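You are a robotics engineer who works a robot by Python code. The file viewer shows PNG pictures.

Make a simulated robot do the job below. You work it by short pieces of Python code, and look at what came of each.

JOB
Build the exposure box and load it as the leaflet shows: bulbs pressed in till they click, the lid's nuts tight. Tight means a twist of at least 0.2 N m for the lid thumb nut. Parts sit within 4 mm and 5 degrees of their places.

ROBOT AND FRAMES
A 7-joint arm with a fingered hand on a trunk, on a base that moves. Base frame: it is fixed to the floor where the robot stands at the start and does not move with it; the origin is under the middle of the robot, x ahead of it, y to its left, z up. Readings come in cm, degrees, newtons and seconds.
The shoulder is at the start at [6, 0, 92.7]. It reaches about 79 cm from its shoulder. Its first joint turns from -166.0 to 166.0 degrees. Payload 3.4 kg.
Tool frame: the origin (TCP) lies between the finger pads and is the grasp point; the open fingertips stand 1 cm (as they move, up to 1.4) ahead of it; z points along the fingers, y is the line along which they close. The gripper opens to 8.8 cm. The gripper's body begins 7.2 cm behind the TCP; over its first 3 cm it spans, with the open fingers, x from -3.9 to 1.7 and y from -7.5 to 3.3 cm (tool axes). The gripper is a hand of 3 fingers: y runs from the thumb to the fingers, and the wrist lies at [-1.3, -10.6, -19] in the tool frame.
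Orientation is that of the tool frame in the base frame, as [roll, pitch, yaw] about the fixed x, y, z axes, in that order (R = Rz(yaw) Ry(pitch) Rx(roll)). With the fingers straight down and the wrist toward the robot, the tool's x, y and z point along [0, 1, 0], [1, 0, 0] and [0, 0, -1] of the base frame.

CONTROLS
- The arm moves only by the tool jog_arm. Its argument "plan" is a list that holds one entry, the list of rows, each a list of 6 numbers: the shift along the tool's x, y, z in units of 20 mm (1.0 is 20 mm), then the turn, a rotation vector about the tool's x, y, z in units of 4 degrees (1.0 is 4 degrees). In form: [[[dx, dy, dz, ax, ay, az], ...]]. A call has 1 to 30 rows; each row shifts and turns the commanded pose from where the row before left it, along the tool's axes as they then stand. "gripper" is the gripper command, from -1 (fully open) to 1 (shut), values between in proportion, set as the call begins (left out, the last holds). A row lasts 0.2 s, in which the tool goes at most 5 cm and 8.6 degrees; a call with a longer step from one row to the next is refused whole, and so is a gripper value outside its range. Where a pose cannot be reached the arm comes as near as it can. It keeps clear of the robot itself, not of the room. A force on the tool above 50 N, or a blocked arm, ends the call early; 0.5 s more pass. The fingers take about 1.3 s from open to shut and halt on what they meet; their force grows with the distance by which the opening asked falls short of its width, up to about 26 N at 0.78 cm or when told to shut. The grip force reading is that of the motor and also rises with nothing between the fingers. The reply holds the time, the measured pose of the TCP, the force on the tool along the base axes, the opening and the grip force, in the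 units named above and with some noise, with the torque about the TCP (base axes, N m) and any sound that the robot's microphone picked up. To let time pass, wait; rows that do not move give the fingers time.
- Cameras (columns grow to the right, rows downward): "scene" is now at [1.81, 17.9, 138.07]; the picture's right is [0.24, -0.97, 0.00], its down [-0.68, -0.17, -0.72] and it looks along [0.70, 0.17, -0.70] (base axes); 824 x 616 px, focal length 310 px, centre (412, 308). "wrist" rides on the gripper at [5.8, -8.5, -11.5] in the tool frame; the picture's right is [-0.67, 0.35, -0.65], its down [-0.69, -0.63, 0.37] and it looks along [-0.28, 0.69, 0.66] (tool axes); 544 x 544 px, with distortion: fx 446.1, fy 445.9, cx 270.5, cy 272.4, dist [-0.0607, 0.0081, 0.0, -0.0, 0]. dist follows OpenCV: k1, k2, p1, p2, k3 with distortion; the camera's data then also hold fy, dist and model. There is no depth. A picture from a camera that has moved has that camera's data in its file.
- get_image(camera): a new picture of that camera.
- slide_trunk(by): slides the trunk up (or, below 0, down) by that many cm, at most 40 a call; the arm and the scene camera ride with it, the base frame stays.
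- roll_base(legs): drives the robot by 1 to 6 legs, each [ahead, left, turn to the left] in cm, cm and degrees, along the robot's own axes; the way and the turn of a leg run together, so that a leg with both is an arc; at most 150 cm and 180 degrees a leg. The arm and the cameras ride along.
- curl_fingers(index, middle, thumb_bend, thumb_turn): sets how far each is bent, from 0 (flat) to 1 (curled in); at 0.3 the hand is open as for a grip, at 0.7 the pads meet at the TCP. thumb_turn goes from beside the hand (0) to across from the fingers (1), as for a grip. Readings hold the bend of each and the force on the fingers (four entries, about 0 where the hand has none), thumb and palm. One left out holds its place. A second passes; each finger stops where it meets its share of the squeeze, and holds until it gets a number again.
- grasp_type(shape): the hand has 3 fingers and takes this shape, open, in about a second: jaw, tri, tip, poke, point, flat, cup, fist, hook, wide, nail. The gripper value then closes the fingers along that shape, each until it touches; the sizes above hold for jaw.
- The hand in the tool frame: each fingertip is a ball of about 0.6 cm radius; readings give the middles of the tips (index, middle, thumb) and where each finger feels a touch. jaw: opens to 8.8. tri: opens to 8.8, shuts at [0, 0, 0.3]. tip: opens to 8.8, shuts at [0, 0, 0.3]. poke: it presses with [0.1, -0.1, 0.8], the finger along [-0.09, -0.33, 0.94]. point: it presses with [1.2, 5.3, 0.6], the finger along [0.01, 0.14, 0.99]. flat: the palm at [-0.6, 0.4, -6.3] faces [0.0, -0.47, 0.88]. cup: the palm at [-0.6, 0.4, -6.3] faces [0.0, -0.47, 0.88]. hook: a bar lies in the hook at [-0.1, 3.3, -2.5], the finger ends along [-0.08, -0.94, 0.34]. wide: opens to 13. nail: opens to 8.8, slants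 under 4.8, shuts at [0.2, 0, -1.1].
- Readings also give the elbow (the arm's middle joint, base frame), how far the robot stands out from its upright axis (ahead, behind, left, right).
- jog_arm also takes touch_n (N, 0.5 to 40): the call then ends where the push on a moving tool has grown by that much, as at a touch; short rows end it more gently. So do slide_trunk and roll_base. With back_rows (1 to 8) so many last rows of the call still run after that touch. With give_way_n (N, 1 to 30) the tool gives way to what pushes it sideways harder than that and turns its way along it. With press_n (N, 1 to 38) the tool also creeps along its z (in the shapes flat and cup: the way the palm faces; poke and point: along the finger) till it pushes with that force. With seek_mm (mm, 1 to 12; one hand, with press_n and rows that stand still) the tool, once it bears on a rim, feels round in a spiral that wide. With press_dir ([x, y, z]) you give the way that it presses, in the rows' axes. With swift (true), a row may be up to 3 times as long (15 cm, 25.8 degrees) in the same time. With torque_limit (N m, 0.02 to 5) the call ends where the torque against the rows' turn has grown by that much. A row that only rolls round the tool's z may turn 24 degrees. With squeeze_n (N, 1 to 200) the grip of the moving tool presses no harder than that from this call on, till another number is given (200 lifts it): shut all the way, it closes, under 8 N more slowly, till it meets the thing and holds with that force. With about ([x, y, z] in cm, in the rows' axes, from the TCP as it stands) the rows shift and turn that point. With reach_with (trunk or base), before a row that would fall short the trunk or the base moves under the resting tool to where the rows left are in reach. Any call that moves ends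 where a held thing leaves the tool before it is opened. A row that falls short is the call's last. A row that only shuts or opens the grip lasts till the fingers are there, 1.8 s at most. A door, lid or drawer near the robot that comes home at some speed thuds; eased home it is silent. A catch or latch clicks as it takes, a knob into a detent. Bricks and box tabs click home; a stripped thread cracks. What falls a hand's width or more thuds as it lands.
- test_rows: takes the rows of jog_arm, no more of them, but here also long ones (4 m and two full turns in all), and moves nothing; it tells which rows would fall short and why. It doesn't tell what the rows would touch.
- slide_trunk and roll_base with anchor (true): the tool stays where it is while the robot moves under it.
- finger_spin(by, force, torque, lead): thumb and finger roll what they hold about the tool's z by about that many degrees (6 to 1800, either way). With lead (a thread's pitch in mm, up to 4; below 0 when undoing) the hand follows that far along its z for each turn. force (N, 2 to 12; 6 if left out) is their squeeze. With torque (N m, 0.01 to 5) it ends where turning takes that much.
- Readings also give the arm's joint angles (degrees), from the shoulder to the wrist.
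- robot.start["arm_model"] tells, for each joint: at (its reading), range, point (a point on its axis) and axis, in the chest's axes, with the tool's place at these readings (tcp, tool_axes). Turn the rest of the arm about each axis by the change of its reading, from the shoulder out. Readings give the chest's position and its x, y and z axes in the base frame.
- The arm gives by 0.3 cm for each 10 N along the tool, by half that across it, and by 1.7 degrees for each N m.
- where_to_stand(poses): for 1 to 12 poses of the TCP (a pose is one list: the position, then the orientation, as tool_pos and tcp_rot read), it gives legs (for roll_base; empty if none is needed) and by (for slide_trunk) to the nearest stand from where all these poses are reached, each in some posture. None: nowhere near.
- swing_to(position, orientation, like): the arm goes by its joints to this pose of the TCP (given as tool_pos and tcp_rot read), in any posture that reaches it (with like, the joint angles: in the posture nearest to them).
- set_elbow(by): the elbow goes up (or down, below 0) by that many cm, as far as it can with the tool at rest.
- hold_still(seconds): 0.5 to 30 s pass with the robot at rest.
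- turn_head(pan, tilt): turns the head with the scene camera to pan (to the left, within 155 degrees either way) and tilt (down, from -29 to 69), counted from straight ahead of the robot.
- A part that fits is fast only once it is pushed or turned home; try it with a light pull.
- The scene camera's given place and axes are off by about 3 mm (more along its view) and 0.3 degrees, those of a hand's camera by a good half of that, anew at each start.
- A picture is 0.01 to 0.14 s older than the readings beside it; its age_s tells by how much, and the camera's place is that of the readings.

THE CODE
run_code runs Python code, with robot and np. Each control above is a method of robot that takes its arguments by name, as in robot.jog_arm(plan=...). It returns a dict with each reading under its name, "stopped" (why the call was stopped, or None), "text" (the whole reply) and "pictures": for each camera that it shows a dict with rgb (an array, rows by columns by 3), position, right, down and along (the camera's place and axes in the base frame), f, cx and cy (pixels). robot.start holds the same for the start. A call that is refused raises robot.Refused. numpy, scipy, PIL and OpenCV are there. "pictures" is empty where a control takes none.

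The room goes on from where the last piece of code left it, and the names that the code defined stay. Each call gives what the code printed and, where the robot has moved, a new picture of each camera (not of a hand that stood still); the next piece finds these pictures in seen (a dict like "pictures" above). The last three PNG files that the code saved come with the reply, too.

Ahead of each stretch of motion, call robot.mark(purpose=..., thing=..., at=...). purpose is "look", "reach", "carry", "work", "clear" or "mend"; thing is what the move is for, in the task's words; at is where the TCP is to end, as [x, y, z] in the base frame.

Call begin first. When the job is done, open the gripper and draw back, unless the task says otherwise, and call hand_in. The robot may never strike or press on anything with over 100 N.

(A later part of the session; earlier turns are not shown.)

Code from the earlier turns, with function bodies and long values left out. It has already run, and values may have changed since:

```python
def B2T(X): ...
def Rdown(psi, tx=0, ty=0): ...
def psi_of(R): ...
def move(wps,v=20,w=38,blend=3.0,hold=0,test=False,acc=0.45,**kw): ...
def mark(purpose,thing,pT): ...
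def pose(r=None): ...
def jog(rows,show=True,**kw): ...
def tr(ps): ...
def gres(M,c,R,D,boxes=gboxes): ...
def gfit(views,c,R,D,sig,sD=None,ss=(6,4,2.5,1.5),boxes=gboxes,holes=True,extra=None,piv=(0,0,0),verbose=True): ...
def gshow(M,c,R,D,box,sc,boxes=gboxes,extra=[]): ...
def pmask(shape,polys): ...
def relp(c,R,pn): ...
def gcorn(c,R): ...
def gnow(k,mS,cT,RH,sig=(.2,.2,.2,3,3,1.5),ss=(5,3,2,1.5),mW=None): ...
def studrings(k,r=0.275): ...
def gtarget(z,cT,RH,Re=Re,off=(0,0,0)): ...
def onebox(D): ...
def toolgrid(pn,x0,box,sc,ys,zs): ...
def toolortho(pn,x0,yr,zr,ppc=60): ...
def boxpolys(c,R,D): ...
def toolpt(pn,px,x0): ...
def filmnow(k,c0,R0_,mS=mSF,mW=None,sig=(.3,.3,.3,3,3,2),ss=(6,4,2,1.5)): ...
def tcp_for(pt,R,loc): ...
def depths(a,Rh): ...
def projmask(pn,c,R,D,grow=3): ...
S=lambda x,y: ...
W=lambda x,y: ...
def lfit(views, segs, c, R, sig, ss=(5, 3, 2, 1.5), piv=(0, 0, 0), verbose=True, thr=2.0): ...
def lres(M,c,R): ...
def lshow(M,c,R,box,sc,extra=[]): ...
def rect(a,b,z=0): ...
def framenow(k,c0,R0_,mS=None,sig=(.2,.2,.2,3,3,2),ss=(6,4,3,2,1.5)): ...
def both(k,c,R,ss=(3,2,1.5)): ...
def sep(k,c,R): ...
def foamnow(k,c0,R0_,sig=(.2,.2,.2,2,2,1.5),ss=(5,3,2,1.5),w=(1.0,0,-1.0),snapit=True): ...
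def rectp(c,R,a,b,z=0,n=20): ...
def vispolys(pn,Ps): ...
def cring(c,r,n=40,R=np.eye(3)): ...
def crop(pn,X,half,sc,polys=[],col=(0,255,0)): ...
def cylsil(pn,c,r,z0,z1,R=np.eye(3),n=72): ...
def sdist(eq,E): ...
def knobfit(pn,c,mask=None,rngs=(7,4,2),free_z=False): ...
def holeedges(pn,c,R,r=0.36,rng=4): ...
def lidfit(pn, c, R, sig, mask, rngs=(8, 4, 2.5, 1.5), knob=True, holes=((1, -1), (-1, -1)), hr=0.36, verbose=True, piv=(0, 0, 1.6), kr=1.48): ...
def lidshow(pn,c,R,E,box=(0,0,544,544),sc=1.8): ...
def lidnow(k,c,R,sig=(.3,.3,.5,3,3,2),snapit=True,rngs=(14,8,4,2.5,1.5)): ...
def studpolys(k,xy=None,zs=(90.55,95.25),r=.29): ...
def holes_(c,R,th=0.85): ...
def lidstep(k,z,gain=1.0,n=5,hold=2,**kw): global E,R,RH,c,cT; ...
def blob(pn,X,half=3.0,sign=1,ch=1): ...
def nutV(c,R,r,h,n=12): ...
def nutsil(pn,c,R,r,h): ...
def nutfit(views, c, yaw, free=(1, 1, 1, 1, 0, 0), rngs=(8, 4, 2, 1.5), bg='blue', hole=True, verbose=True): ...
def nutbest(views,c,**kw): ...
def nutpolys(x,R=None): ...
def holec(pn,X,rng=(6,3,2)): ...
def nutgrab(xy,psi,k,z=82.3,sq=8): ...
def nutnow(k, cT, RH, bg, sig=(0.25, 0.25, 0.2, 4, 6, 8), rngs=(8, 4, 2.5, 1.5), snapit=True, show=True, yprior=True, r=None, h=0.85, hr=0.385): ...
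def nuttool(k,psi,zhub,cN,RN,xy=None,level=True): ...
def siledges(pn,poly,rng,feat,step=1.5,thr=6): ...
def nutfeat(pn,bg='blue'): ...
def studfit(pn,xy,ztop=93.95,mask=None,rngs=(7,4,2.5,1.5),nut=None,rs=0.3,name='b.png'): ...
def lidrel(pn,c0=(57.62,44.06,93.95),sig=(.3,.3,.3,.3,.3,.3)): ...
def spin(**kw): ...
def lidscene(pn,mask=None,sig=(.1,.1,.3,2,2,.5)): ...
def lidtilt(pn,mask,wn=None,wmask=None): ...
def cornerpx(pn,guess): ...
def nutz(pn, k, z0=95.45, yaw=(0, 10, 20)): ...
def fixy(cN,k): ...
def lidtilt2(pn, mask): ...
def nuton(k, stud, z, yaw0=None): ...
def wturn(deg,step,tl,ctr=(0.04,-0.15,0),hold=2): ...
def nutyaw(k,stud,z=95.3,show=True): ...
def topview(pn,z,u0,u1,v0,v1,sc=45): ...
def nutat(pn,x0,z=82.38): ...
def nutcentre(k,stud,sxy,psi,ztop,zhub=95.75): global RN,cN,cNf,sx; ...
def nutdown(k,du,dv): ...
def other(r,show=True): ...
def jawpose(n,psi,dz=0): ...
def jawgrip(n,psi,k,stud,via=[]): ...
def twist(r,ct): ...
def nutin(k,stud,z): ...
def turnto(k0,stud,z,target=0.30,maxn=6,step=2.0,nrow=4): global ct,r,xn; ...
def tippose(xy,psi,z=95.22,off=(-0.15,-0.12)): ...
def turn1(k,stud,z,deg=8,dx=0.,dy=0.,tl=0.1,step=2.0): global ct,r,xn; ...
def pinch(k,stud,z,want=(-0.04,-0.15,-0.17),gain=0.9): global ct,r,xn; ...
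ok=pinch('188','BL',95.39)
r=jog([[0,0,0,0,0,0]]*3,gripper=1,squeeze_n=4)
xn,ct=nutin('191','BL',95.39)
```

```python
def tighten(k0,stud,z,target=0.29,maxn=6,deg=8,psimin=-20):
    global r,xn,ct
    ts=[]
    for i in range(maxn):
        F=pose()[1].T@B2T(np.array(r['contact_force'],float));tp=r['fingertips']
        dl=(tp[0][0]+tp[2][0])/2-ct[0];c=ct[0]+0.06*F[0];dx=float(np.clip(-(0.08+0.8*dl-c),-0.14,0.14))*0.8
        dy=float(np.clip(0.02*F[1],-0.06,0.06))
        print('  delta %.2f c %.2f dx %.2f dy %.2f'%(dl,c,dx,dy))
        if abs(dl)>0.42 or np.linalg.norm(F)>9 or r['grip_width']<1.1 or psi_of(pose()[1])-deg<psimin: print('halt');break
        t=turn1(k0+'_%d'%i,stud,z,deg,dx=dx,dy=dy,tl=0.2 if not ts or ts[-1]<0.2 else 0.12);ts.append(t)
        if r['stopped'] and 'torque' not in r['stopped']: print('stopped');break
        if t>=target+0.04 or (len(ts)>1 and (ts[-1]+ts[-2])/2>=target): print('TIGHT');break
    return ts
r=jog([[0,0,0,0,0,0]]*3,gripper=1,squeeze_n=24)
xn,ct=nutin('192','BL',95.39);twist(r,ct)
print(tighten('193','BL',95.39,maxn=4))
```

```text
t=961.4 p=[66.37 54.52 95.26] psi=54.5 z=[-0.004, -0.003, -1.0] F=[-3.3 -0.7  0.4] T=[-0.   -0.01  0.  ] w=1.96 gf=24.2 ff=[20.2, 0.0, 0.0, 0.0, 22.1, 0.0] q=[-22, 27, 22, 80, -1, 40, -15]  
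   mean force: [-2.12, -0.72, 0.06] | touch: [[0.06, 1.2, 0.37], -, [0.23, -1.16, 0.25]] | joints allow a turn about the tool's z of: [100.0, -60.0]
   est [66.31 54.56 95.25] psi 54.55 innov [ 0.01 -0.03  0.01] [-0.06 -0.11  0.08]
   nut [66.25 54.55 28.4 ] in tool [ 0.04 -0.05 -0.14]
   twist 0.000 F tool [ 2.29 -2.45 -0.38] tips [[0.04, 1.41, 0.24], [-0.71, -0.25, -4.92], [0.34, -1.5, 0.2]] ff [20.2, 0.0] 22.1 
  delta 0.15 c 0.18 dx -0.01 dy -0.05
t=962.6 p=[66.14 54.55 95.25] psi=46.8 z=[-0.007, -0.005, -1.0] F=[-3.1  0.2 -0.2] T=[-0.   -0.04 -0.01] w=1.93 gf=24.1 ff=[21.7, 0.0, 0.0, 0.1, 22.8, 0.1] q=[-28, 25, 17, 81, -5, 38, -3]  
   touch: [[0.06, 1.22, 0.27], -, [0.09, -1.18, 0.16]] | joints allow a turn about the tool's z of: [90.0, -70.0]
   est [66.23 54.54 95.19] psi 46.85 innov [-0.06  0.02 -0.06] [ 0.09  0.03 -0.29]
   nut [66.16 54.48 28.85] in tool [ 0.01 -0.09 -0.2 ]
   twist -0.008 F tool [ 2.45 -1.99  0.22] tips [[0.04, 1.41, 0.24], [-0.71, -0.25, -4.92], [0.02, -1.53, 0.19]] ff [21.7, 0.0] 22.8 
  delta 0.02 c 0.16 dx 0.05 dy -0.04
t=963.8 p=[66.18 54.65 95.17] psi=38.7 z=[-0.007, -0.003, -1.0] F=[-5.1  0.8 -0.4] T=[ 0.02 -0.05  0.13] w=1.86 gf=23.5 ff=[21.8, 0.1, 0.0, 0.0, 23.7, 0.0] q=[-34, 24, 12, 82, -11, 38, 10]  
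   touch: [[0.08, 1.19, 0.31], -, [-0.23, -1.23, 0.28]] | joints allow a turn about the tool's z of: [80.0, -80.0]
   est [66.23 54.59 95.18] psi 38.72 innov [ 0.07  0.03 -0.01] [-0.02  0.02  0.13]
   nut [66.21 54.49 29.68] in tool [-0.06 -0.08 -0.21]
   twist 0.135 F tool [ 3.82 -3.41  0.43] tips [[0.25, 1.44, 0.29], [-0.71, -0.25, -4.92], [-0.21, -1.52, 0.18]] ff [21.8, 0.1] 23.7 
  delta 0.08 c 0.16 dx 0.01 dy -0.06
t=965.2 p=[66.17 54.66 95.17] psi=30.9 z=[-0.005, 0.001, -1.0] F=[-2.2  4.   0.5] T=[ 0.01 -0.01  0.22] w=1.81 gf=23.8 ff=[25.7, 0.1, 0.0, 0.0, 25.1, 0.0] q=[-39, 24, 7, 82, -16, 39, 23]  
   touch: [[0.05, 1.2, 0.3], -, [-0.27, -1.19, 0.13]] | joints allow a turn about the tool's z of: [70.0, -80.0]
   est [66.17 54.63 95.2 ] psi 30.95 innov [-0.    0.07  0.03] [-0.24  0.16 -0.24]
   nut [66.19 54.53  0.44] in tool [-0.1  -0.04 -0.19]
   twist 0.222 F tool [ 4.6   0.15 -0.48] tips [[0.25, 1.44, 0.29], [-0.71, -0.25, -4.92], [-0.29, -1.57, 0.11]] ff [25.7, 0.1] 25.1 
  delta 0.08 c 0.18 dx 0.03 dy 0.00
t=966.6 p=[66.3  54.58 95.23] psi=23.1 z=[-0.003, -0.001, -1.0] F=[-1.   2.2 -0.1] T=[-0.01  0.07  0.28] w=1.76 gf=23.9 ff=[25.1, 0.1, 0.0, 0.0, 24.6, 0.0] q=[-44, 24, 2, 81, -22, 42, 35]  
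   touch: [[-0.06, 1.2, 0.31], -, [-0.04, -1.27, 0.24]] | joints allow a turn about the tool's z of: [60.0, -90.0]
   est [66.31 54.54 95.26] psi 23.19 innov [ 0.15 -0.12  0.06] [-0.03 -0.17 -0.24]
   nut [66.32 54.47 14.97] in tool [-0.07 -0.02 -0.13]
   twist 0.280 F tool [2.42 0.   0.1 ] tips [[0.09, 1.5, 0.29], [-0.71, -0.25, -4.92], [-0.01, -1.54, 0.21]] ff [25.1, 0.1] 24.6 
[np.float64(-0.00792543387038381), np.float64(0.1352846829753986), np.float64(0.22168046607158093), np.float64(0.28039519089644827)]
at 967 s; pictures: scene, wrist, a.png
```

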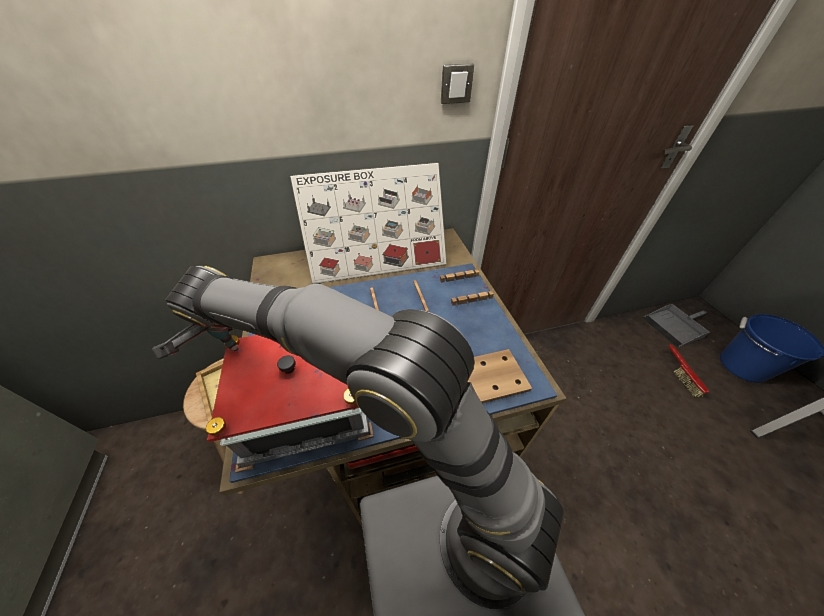

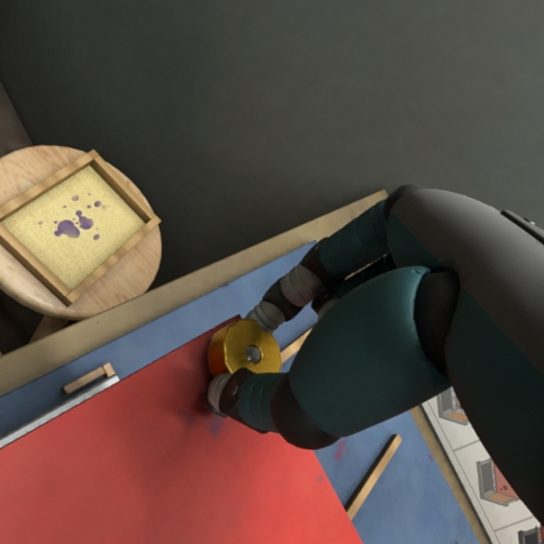

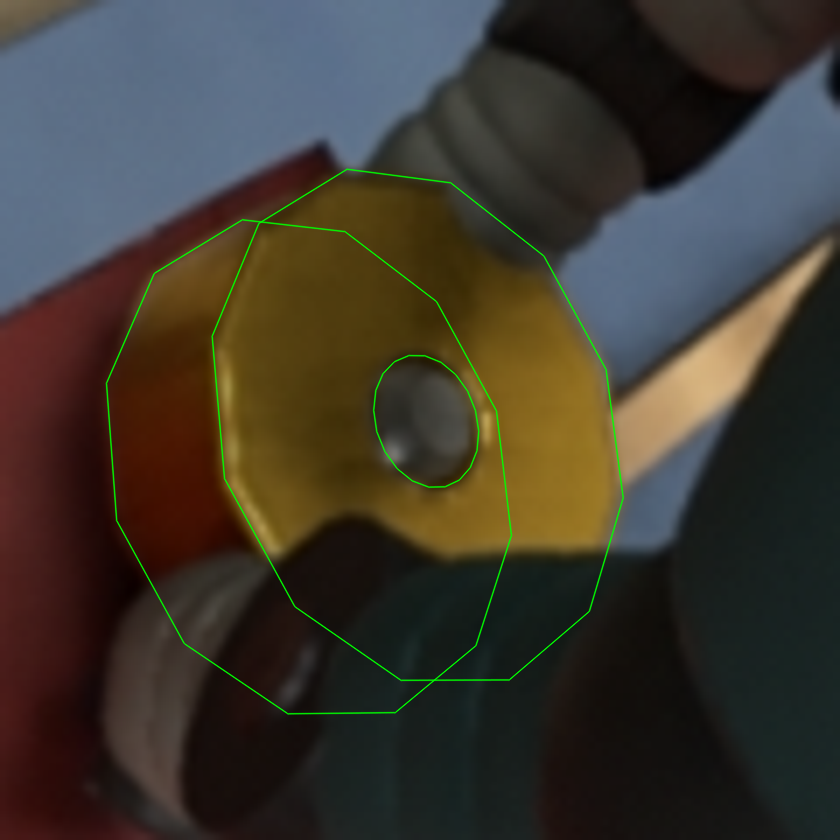

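```python
print(tighten('194','BL',95.39,target=0.27,maxn=2,deg=7))
```

```text
delta 0.11 c 0.08 dx -0.07 dy 0.00
t=967.8 p=[66.4  54.55 95.25] psi=16.1 z=[-0.003, -0.001, -1.0] F=[-1.4  2.1  0.8] T=[-0.01  0.01  0.3 ] w=1.76 gf=24.3 ff=[23.8, 0.1, 0.1, 0.0, 24.5, 0.1] q=[-48, 25, -1, 80, -25, 45, 44]  
   touch: [[0.01, 1.24, 0.31], -, [0.27, -1.3, 0.24]] | joints allow a turn about the tool's z of: [60.0, -100.0]
   est [66.38 54.57 95.24] psi 16.06 innov [ 0.05  0.09 -0.02] [-0.03  0.02  0.13]
   nut [66.3  54.6   8.13] in tool [ 0.05 -0.06 -0.15]
   twist 0.301 F tool [ 2.44 -0.75 -0.8 ] tips [[0.09, 1.5, 0.29], [-0.71, -0.25, -4.92], [0.17, -1.65, 0.18]] ff [23.8, 0.1] 24.5 
  delta 0.08 c 0.20 dx 0.04 dy -0.01
t=969.1 p=[67.07 54.85 95.25] psi=10.3 z=[0.005, -0.001, -1.0] F=[10.4  8.6 -2.6] T=[ 0.04 -0.02  0.03] w=1.54 gf=24.0 ff=[19.9, 0.0, 0.0, 0.0, 0.1, 0.1] q=[-50, 28, -3, 76, -28, 48, 51] 
   STOP: stopped in row 4: the held thing left the tool; the commanded pose is now the measured one 
   touch: [[0.16, 0.59, -0.11], -, -] | joints allow a turn about the tool's z of: [50.0, -100.0] | stopped in row 4: the held thing left the tool; the commanded pose is now the measured one
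   est [67.07 54.88 95.25] psi 10.24 innov [0.72 0.27 0.01] [-0.45 -0.02 -1.18]
   nut [66.3  54.58  6.49] in tool [-0.15 -0.81 -0.14]
   twist 0.066 F tool [ 6.6  11.74  2.65] tips [[0.11, 0.72, 0.05], [-0.71, -0.25, -4.92], [0.87, 1.07, -0.73]] ff [19.9, 0.0] 0.1 
stopped
[np.float64(0.3011861689474555), np.float64(0.06555949648517458)]
at 969 s; pictures: scene, wrist, a.png
```

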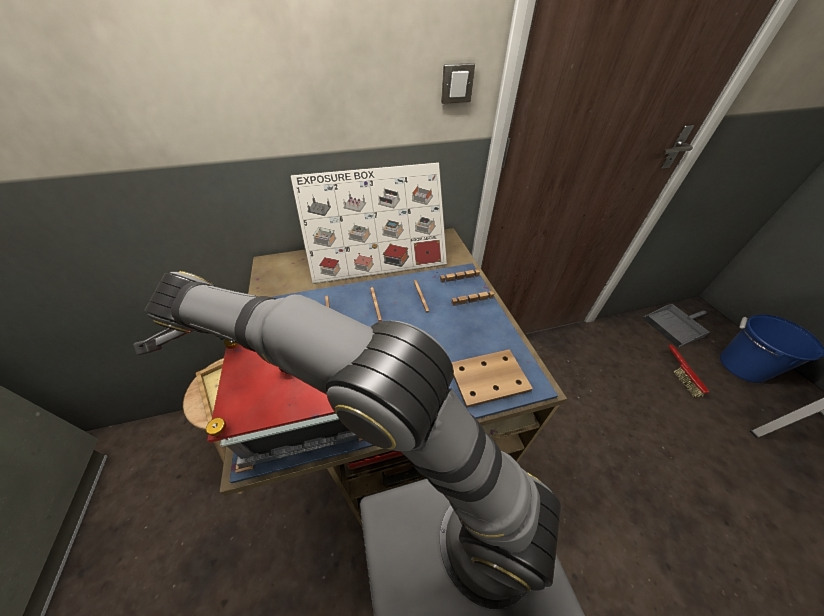

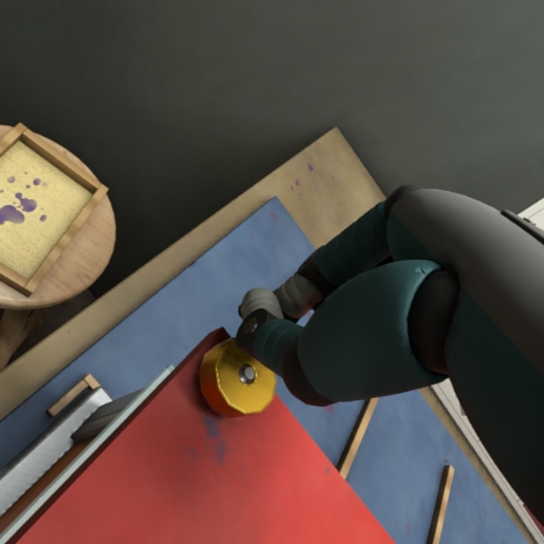

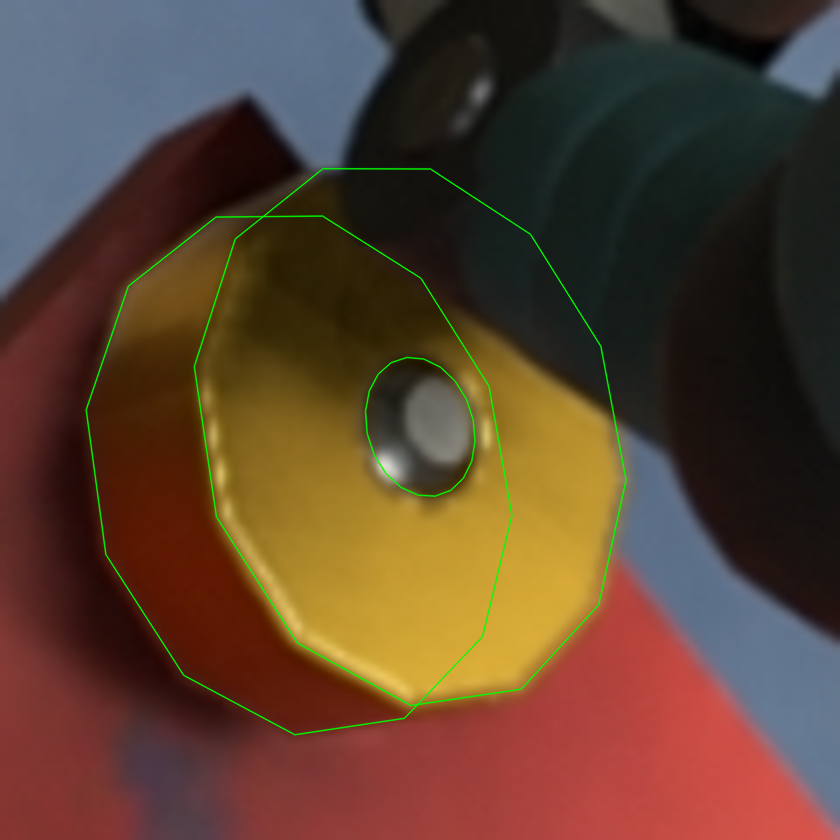

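```python
p0,R0=pose();F=B2T(np.array(r['contact_force'],float));d=np.r_[F[:2]/np.linalg.norm(F[:2]),0]
mark('clear','lid thumb nut',p0+d*1.0+[0,0,2.5])
r=move([(p0+d*0.9+[0,0,0.3],R0),(p0+d*1.0+[0,0,2.5],Rdown(12))],v=6,w=20,blend=0.5)
print(r['fingertips'],r.get('sound'))
```

```text
t=970.9 p=[67.31 55.3  97.62] psi=11.8 z=[-0.007, -0.001, -1.0] F=[-0.3  0.4  0.1] T=[-0.03 -0.01 -0.01] w=0.00 gf=0.0 ff=[0.0, 0.0, 0.0, 0.1, 0.0, 0.0] q=[-49, 29, -1, 70, -25, 53, 46]  
   joints allow a turn about the tool's z of: [40.0, -90.0]
   est [67.35 55.26 97.68] psi 11.85 innov [-0.49 -0.25 -0.07] [ 0.41 -0.    0.15]
[[0.06, 0.34, 0.3], [-0.74, -0.25, -3.9], [-0.07, -0.84, 0.18]] None
at 971 s; pictures: scene, wrist
```

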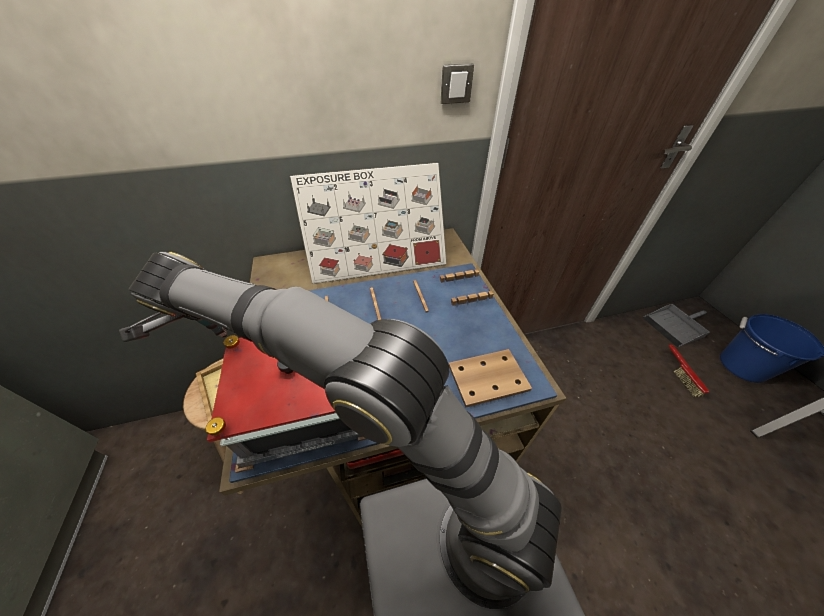

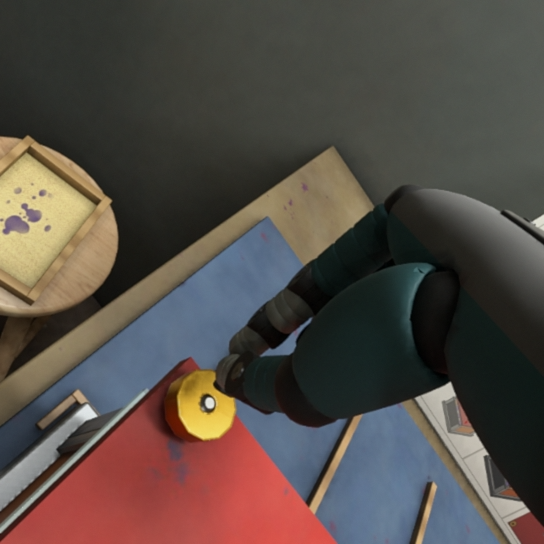

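```python
gF=tippose((49.2,54.6),58,96.9,off=(0.05,-0.12))
print(tr([gF,tippose((49.2,54.6),58),tippose((49.2,54.6),30),tippose((49.2,54.6),0),tippose((49.2,54.6),-20)]))
mark('reach','lid thumb nut',gF[0])
r=move([(np.array([51.2,54.8,97.7]),Rdown(53)),gF],v=13,w=38,blend=1.5,hold=1,gripper=-0.08)
xn,ct=nutin('195','FL',95.3)
```

```text
every row is in reach
t=973.8 p=[49.49 54.58 96.95] psi=58.3 z=[0.006, 0.003, -1.0] F=[-0.2 -1.4  0.6] T=[-0.01 -0.01  0.02] w=4.79 gf=0.1 ff=[0.1, 0.0, 0.1, 0.0, 0.0, 0.0] q=[-43, -1, 12, 110, 3, 33, -5]  
   joints allow a turn about the tool's z of: [130.0, -130.0]
   est [49.4  54.61 96.9 ] psi 58.22 innov [ 0.15 -0.11  0.01] [-0.31 -0.23 -0.32]
   nut [49.25 54.78  6.34] in tool [0.22 0.06 1.6 ]
at 974 s; pictures: scene, wrist, a.png
```

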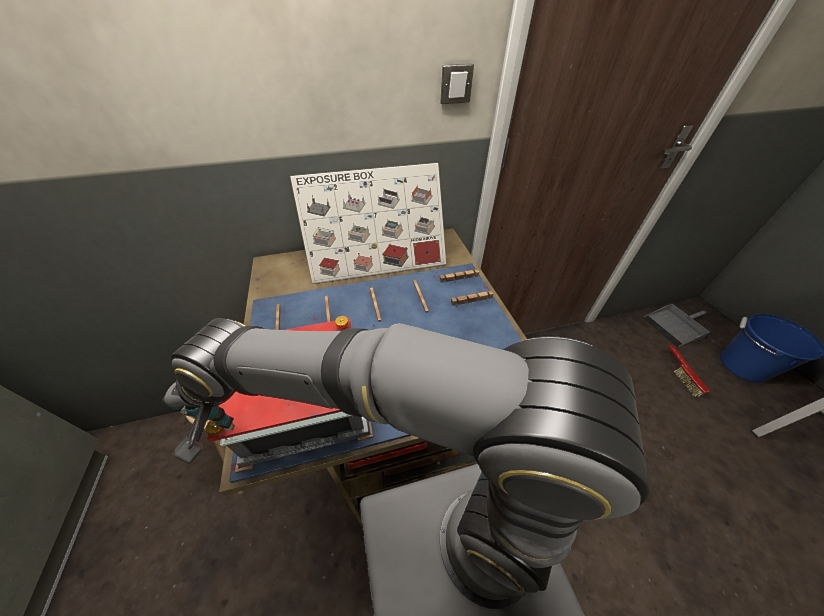

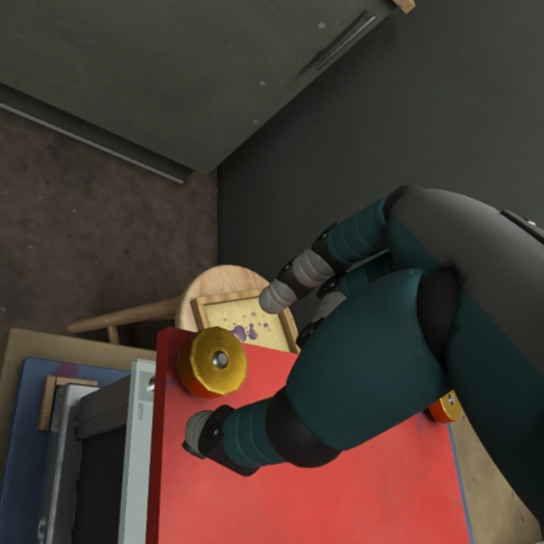

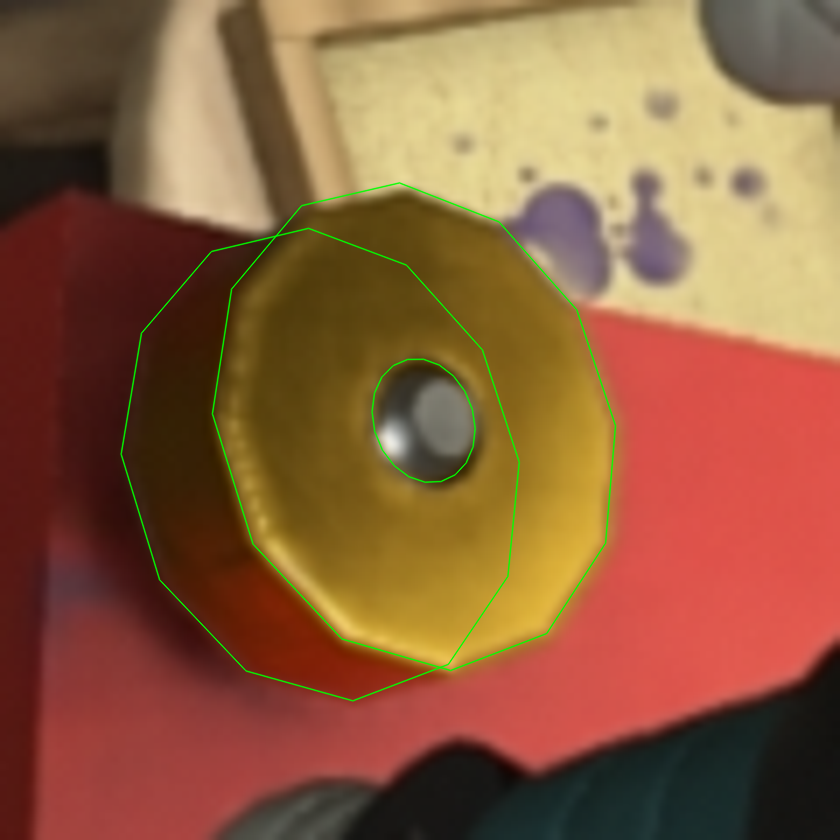

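```python
gF=tippose((49.25,54.76),59,95.17,off=(0.08,-0.12))
mark('reach','lid thumb nut',gF[0])
r=move([gF],v=5,w=25,hold=1,gripper=0.2)
xn,ct=nutin('196','FL',95.3);print(r['fingertips'],r['contact_force'])
```

```text
t=975.0 p=[49.39 54.8  95.11] psi=58.8 z=[-0.001, 0.005, -1.0] F=[-0.4 -0.7  0.3] T=[-0.02 -0.03 -0.02] w=3.46 gf=0.0 ff=[0.0, 0.0, 0.1, 0.0, 0.0, 0.1] q=[-43, 1, 13, 112, 4, 30, -6]  
   joints allow a turn about the tool's z of: [0.0, -130.0]
   est [49.36 54.83 95.16] psi 58.92 innov [-0.05  0.03 -0.03] [-0.19  0.14  0.19]
   nut [49.22 54.68  6.1 ] in tool [ 0.04 -0.21 -0.14]
[[-0.02, 2.39, 0.32], [-0.65, -0.34, -3.99], [-0.01, -2.41, 0.3]] [-0.2, -0.8, 0.3]
at 975 s; pictures: scene, wrist, a.png
```

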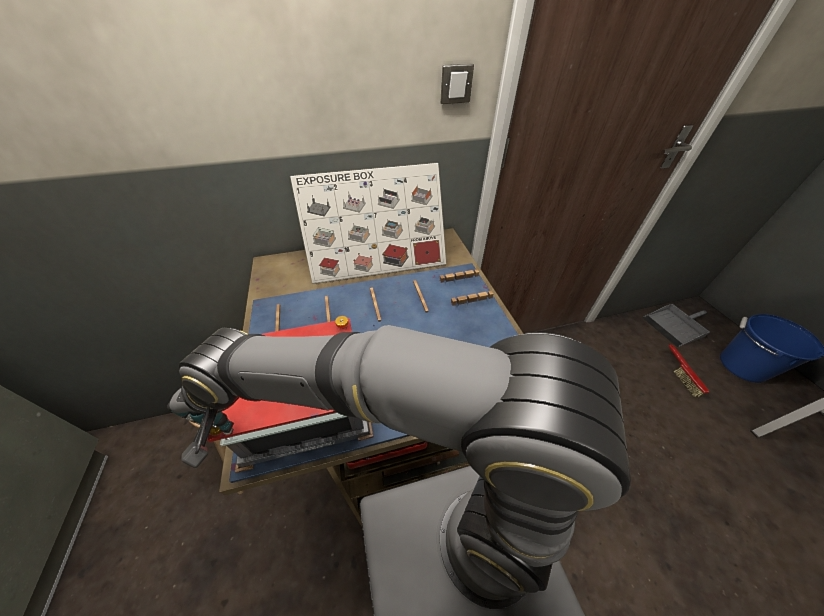

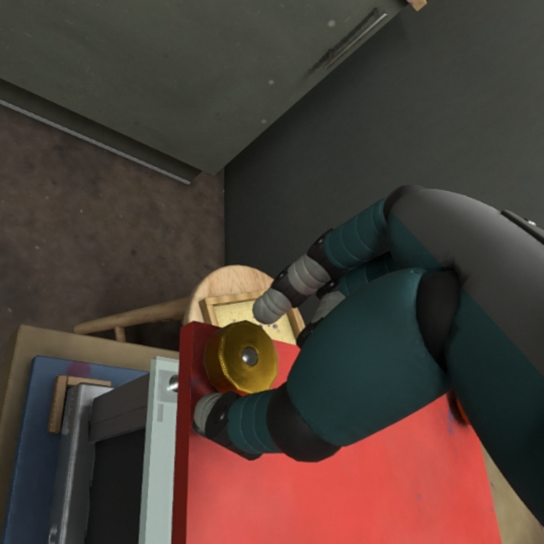

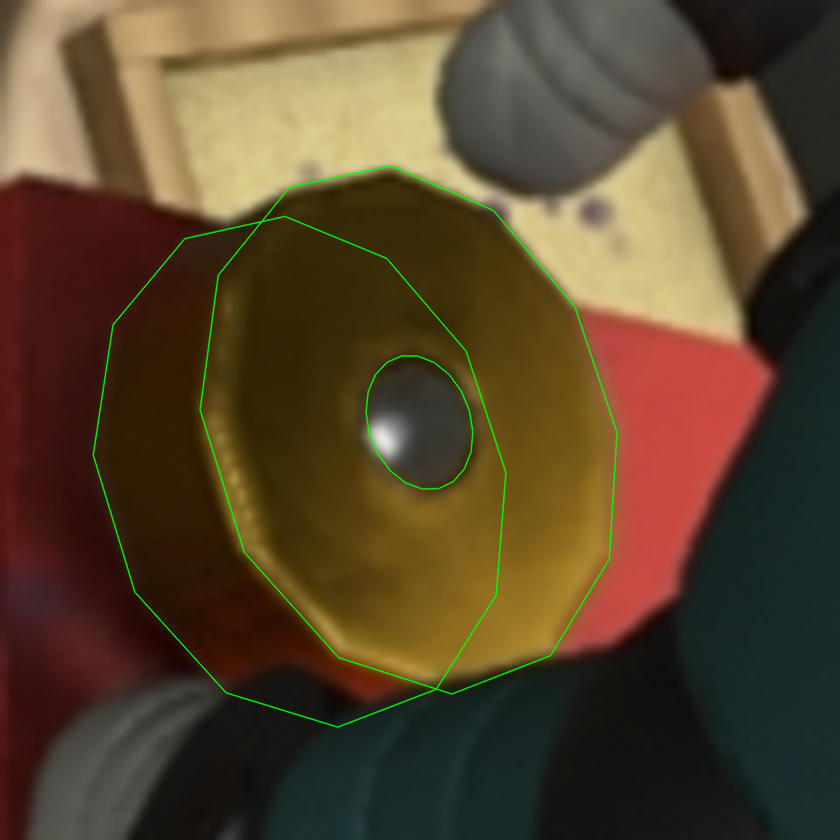

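```python
def tighten(k0,stud,z,target=0.27,maxn=6,deg=8,psimin=-20,ts=None):
    global r,xn,ct
    ts=list(ts or [])
    for i in range(maxn):
        F=pose()[1].T@B2T(np.array(r['contact_force'],float));tp=r['fingertips']
        dl=(tp[0][0]+tp[2][0])/2-ct[0];c=ct[0]+0.06*F[0];dx=float(np.clip(-(0.10+0.8*dl-c),-0.14,0.08))*0.8
        dy=float(np.clip(0.02*F[1],-0.06,0.06))
        print('  delta %.2f c %.2f dx %.2f dy %.2f'%(dl,c,dx,dy))
        dg=deg if not ts or ts[-1]<0.24 else 5
        if abs(dl)>0.42 or np.linalg.norm(F)>9 or r['grip_width']<1.1 or psi_of(pose()[1])-dg<psimin: print('halt');break
        t=turn1(k0+'_%d'%i,stud,z,dg,dx=dx,dy=dy,tl=0.2 if not ts or ts[-1]<0.2 else 0.12);ts.append(round(float(t),3))
        if r['stopped'] and 'torque' not in r['stopped']: print('stopped');break
        if t>=target+0.025 or (len(ts)>1 and (ts[-1]+ts[-2])/2>=target): print('TIGHT');break
    return ts
mark('work','lid thumb nut',gF[0])
r=jog([[-0.01,-0.03,0,0,0,0]]+[[0]*6]*3,gripper=1,squeeze_n=24)
xn,ct=nutin('197','FL',95.3);twist(r,ct)
ts=tighten('198','FL',95.3,maxn=4);print(ts)
```

```text
t=977.6 p=[49.37 54.8  95.09] psi=58.9 z=[-0.004, 0.004, -1.0] F=[-1.5  0.3 -0.7] T=[-0.01  0.02  0.09] w=1.71 gf=24.2 ff=[23.0, 0.0, 0.1, 0.0, 22.9, 0.0] q=[-43, 1, 13, 112, 4, 30, -6]  
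   mean force: [-0.83, 0.17, 0.12] | touch: [[-0.1, 1.09, 0.29], -, [0.0, -1.41, 0.21]] | joints allow a turn about the tool's z of: [0.0, -130.0]
   est [49.33 54.8  95.15] psi 58.92 innov [-0.04  0.08 -0.04] [-0.05  0.15 -0.  ]
   nut [49.2  54.61  5.85] in tool [ 0.02 -0.22 -0.15]
   twist 0.093 F tool [ 1.41 -0.51  0.7 ] tips [[0.11, 1.33, 0.24], [-0.72, -0.17, -4.84], [-0.01, -1.7, 0.21]] ff [23.0, 0.0] 22.9 
  delta 0.03 c 0.10 dx -0.02 dy -0.01
t=978.8 p=[49.46 55.05 95.13] psi=50.9 z=[-0.002, 0.004, -1.0] F=[-3.3  1.8 -0.4] T=[0.01 0.02 0.25] w=1.68 gf=23.6 ff=[25.8, 0.0, 0.0, 0.1, 25.0, 0.1] q=[-45, 1, 14, 112, -8, 31, 13]  
   touch: [[-0.19, 1.08, 0.31], -, [-0.17, -1.48, 0.19]] | joints allow a turn about the tool's z of: [130.0, 0.0]
   est [49.4  55.   95.16] psi 50.97 innov [0.06 0.22 0.02] [-0.01  0.1  -0.05]
   nut [49.3  54.77  6.41] in tool [-0.07 -0.25 -0.14]
   twist 0.260 F tool [ 3.75 -0.68  0.41] tips [[0.0, 1.23, 0.27], [-0.72, -0.17, -4.84], [-0.3, -1.87, 0.22]] ff [25.8, 0.0] 25.0 
  delta -0.08 c 0.16 dx 0.06 dy -0.01
t=979.8 p=[49.57 54.73 95.18] psi=45.9 z=[0.001, -0.001, -1.0] F=[ 3.3 -6.  -0.8] T=[ 0.02 -0.04  0.04] w=1.63 gf=24.3 ff=[19.2, 0.0, 0.0, 0.1, 21.6, 0.1] q=[-46, 1, 14, 112, -16, 32, 24]  
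   touch: [[0.12, 0.99, 0.31], -, [-0.02, -1.42, 0.16]] | joints allow a turn about the tool's z of: [120.0, 0.0]
   est [49.64 54.65 95.19] psi 45.91 innov [ 0.3  -0.38  0.03] [ 0.11 -0.3   0.06]
   nut [49.3  54.74  3.51] in tool [ 0.3  -0.18 -0.11]
   twist 0.023 F tool [-6.48 -2.01  0.81] tips [[0.0, 1.23, 0.27], [-0.72, -0.17, -4.84], [-0.1, -1.76, 0.15]] ff [19.2, 0.0] 21.6 
  delta -0.35 c -0.09 dx 0.06 dy -0.04
t=981.0 p=[49.75 54.56 95.16] psi=38.1 z=[0.004, -0.005, -1.0] F=[ 5.8 -4.6 -0.3] T=[ 0.02 -0.01  0.16] w=1.59 gf=23.8 ff=[20.4, 0.0, 0.0, 0.0, 21.6, 0.1] q=[-47, 1, 15, 111, -26, 36, 41]  
   touch: [[0.11, 0.95, 0.28], -, [0.04, -1.29, 0.2]] | joints allow a turn about the tool's z of: [110.0, -10.0]
   est [49.67 54.55 95.16] psi 38.05 innov [ 0.1  -0.12 -0.04] [-0.05 -0.3  -0.14]
   nut [49.33 54.74  4.41] in tool [ 0.35 -0.15 -0.14]
   twist 0.155 F tool [-7.18  1.76  0.35] tips [[0.0, 1.23, 0.27], [-0.72, -0.17, -4.84], [-0.19, -1.64, 0.14]] ff [20.4, 0.0] 21.6 
  delta -0.44 c -0.08 dx 0.06 dy 0.04
halt
[0.26, 0.023, 0.155]
at 981 s; pictures: scene, wrist, a.png
```

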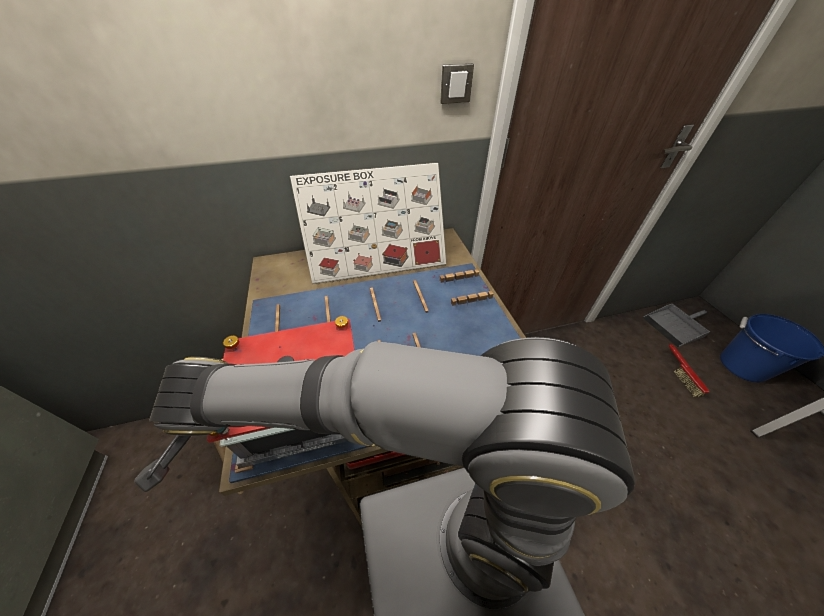

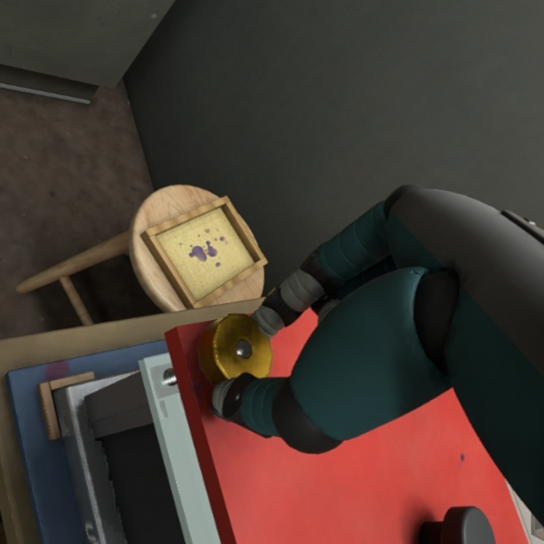

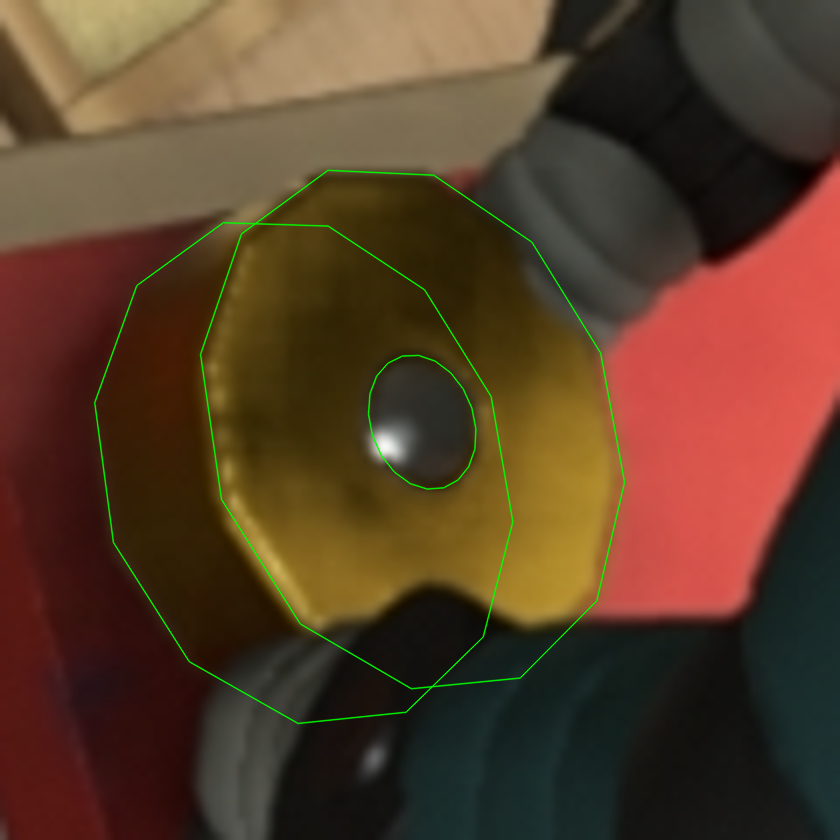

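```python
r=jog([[-0.02,0,0,0,0,0]]+[[0]*6]*2,gripper=1,squeeze_n=4)
xn,ct=nutin('199','FL',95.3);twist(r,ct)
```

```text
t=982.1 p=[49.45 54.72 95.28] psi=38.0 z=[0.003, -0.004, -1.0] F=[ 0.9 -1.2  0.4] T=[0.04 0.01 0.01] w=1.95 gf=4.7 ff=[4.2, 0.0, 0.1, 0.0, 3.2, 0.0] q=[-47, 1, 15, 111, -26, 36, 41]  
   mean force: [3.55, -1.81, 0.22] | touch: [[-0.01, 1.09, 0.33], -, [0.1, -1.3, 0.14]] | joints allow a turn about the tool's z of: [110.0, -10.0]
   est [49.56 54.6  95.2 ] psi 38.03 innov [-0.25  0.16  0.08] [0.04 0.08 0.04]
   nut [49.39 54.67  6.03] in tool [ 0.16 -0.1  -0.1 ]
   twist 0.009 F tool [-1.5   0.   -0.39] tips [[0.03, 1.49, 0.36], [-0.72, -0.17, -4.84], [0.16, -1.78, 0.22]] ff [4.2, 0.0] 3.2
at 982 s; pictures: scene, wrist, a.png
```

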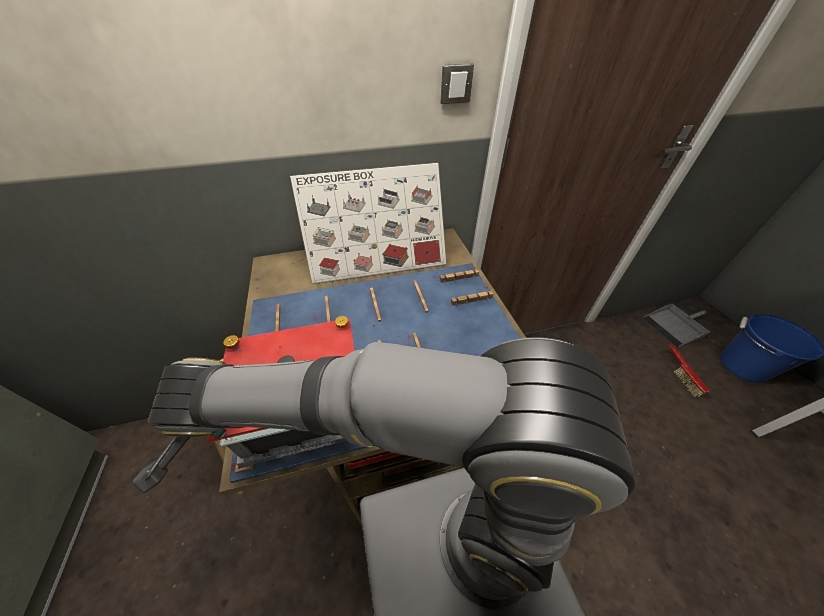

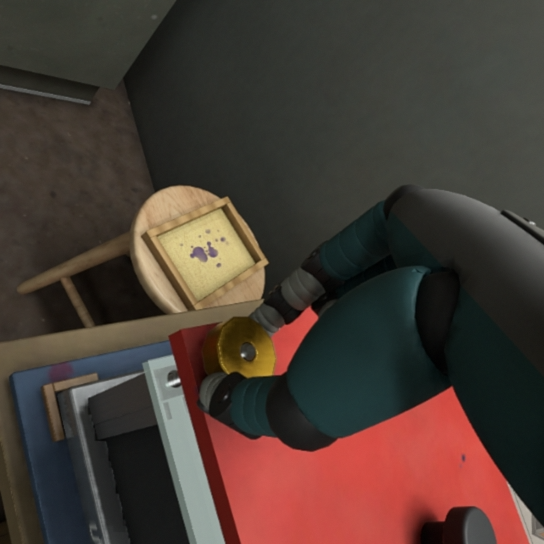

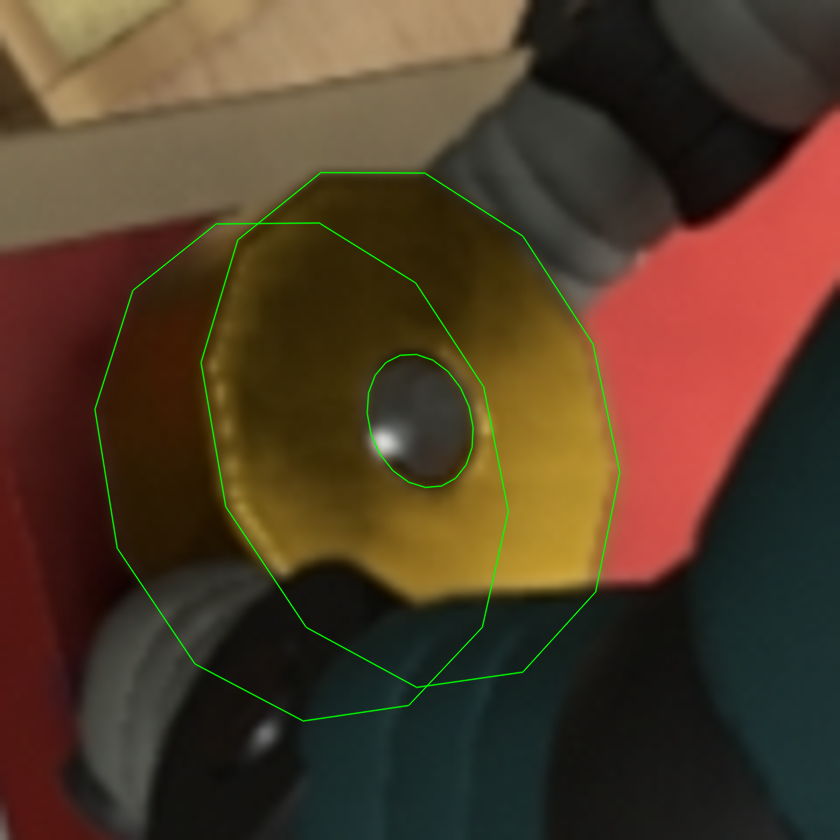

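```python
r=jog([[0.03,0,0.02,0,0,0]]+[[0]*6]*2,gripper=1,squeeze_n=24)
xn,ct=nutin('200','FL',95.3);twist(r,ct)
ts=tighten('201','FL',95.3,target=0.255,maxn=4,deg=7);print(ts)
```

```text
t=983.0 p=[49.36 54.59 95.07] psi=37.9 z=[0.003, -0.004, -1.0] F=[ 2.6 -2.6 -0.2] T=[ 0.02 -0.01 -0.02] w=1.78 gf=23.8 ff=[23.8, 0.1, 0.0, 0.1, 22.3, 0.0] q=[-48, 1, 15, 111, -26, 36, 42]  
   mean force: [2.9, -1.18, 0.35] | touch: [[0.02, 1.24, 0.33], -, [0.12, -1.14, 0.18]] | joints allow a turn about the tool's z of: [110.0, -10.0]
   est [49.48 54.63 95.15] psi 37.98 innov [-0.12 -0.07 -0.04] [-0.02 -0.    0.15]
   nut [49.36 54.68  6.99] in tool [ 0.11 -0.07 -0.15]
   twist -0.022 F tool [-3.64  0.48  0.22] tips [[-0.04, 1.48, 0.37], [-0.72, -0.17, -4.84], [0.22, -1.62, 0.2]] ff [23.8, 0.1] 22.3 
  delta -0.02 c -0.11 dx -0.11 dy 0.01
t=984.8 p=[49.37 54.64 95.06] psi=31.0 z=[0.003, -0.004, -1.0] F=[0.1 0.9 1.3] T=[-0.04 -0.03  0.02] w=1.73 gf=24.1 ff=[22.5, 0.0, 0.0, 0.0, 22.2, 0.0] q=[-49, 2, 16, 110, -32, 40, 54]  
   touch: [[0.07, 1.08, 0.28], -, [-0.07, -1.23, 0.2]] | joints allow a turn about the tool's z of: [110.0, -20.0]
   est [49.37 54.68 95.09] psi 30.99 innov [-0.19  0.13 -0.05] [-0.04  0.12 -0.01]
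   nut [49.19 54.69  4.42] in tool [ 0.1  -0.14 -0.21]
   twist 0.022 F tool [ 0.69  0.58 -1.3 ] tips [[-0.04, 1.48, 0.37], [-0.72, -0.17, -4.84], [-0.03, -1.68, 0.21]] ff [22.5, 0.0] 22.2 
  delta -0.14 c 0.14 dx 0.06 dy 0.01
t=986.1 p=[49.37 54.73 95.1 ] psi=23.9 z=[0.002, 0.001, -1.0] F=[0.4 1.4 1.9] T=[0.06 0.02 0.1 ] w=1.73 gf=24.2 ff=[23.7, 0.0, 0.1, 0.1, 22.7, 0.0] q=[-50, 4, 16, 108, -37, 45, 64]  
   touch: [[0.0, 1.11, 0.27], -, [-0.24, -1.38, 0.21]] | joints allow a turn about the tool's z of: [100.0, -20.0]
   est [49.39 54.75 95.12] psi 23.94 innov [0.04 0.01 0.02] [0.09 0.23 0.05]
   nut [49.3  54.67  5.95] in tool [-0.03 -0.11 -0.18]
   twist 0.101 F tool [ 1.09  0.88 -1.9 ] tips [[-0.04, 1.48, 0.37], [-0.72, -0.17, -4.84], [-0.27, -1.59, 0.25]] ff [23.7, 0.0] 22.7 
  delta -0.13 c 0.04 dx 0.03 dy 0.02
t=987.3 p=[49.38 54.73 95.11] psi=17.1 z=[0.004, -0.001, -1.0] F=[2.4 1.6 1.4] T=[ 0.01 -0.05  0.14] w=1.75 gf=24.0 ff=[25.0, 0.1, 0.1, 0.0, 22.5, 0.0] q=[-52, 6, 17, 107, -40, 50, 73]  
   touch: [[0.14, 1.05, 0.34], -, [-0.27, -1.28, 0.28]] | joints allow a turn about the tool's z of: [90.0, -30.0]
   est [49.36 54.75 95.15] psi 17.01 innov [-0.04 -0.03  0.03] [-0.19 -0.11 -0.07]
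   nut [49.25 54.64  7.01] in tool [-0.07 -0.14 -0.15]
   twist 0.139 F tool [ 0.85  2.78 -1.39] tips [[0.09, 1.34, 0.28], [-0.72, -0.17, -4.84], [-0.41, -1.51, 0.22]] ff [25.0, 0.1] 22.5 
  delta -0.09 c -0.02 dx -0.04 dy 0.06
t=988.4 p=[49.41 54.71 95.11] psi=10.3 z=[0.003, 0.002, -1.0] F=[2.6 4.  1.2] T=[0.05 0.01 0.31] w=1.71 gf=24.0 ff=[28.4, 0.0, 0.0, 0.1, 24.7, 0.0] q=[-53, 8, 17, 104, -42, 55, 80]  
   touch: [[-0.01, 1.11, 0.35], -, [-0.34, -1.34, 0.14]] | joints allow a turn about the tool's z of: [90.0, -40.0]
   est [49.41 54.77 95.13] psi 10.38 innov [-0.02  0.05 -0.02] [ 0.02  0.17 -0.37]
   nut [49.25 54.69  5.98] in tool [-0.06 -0.16 -0.17]
   twist 0.314 F tool [ 3.42  3.29 -1.18] tips [[0.09, 1.34, 0.28], [-0.72, -0.17, -4.84], [-0.41, -1.51, 0.22]] ff [28.4, 0.0] 24.7 
TIGHT
[0.022, 0.101, 0.139, 0.314]
at 988 s; pictures: scene, wrist, a.png
```

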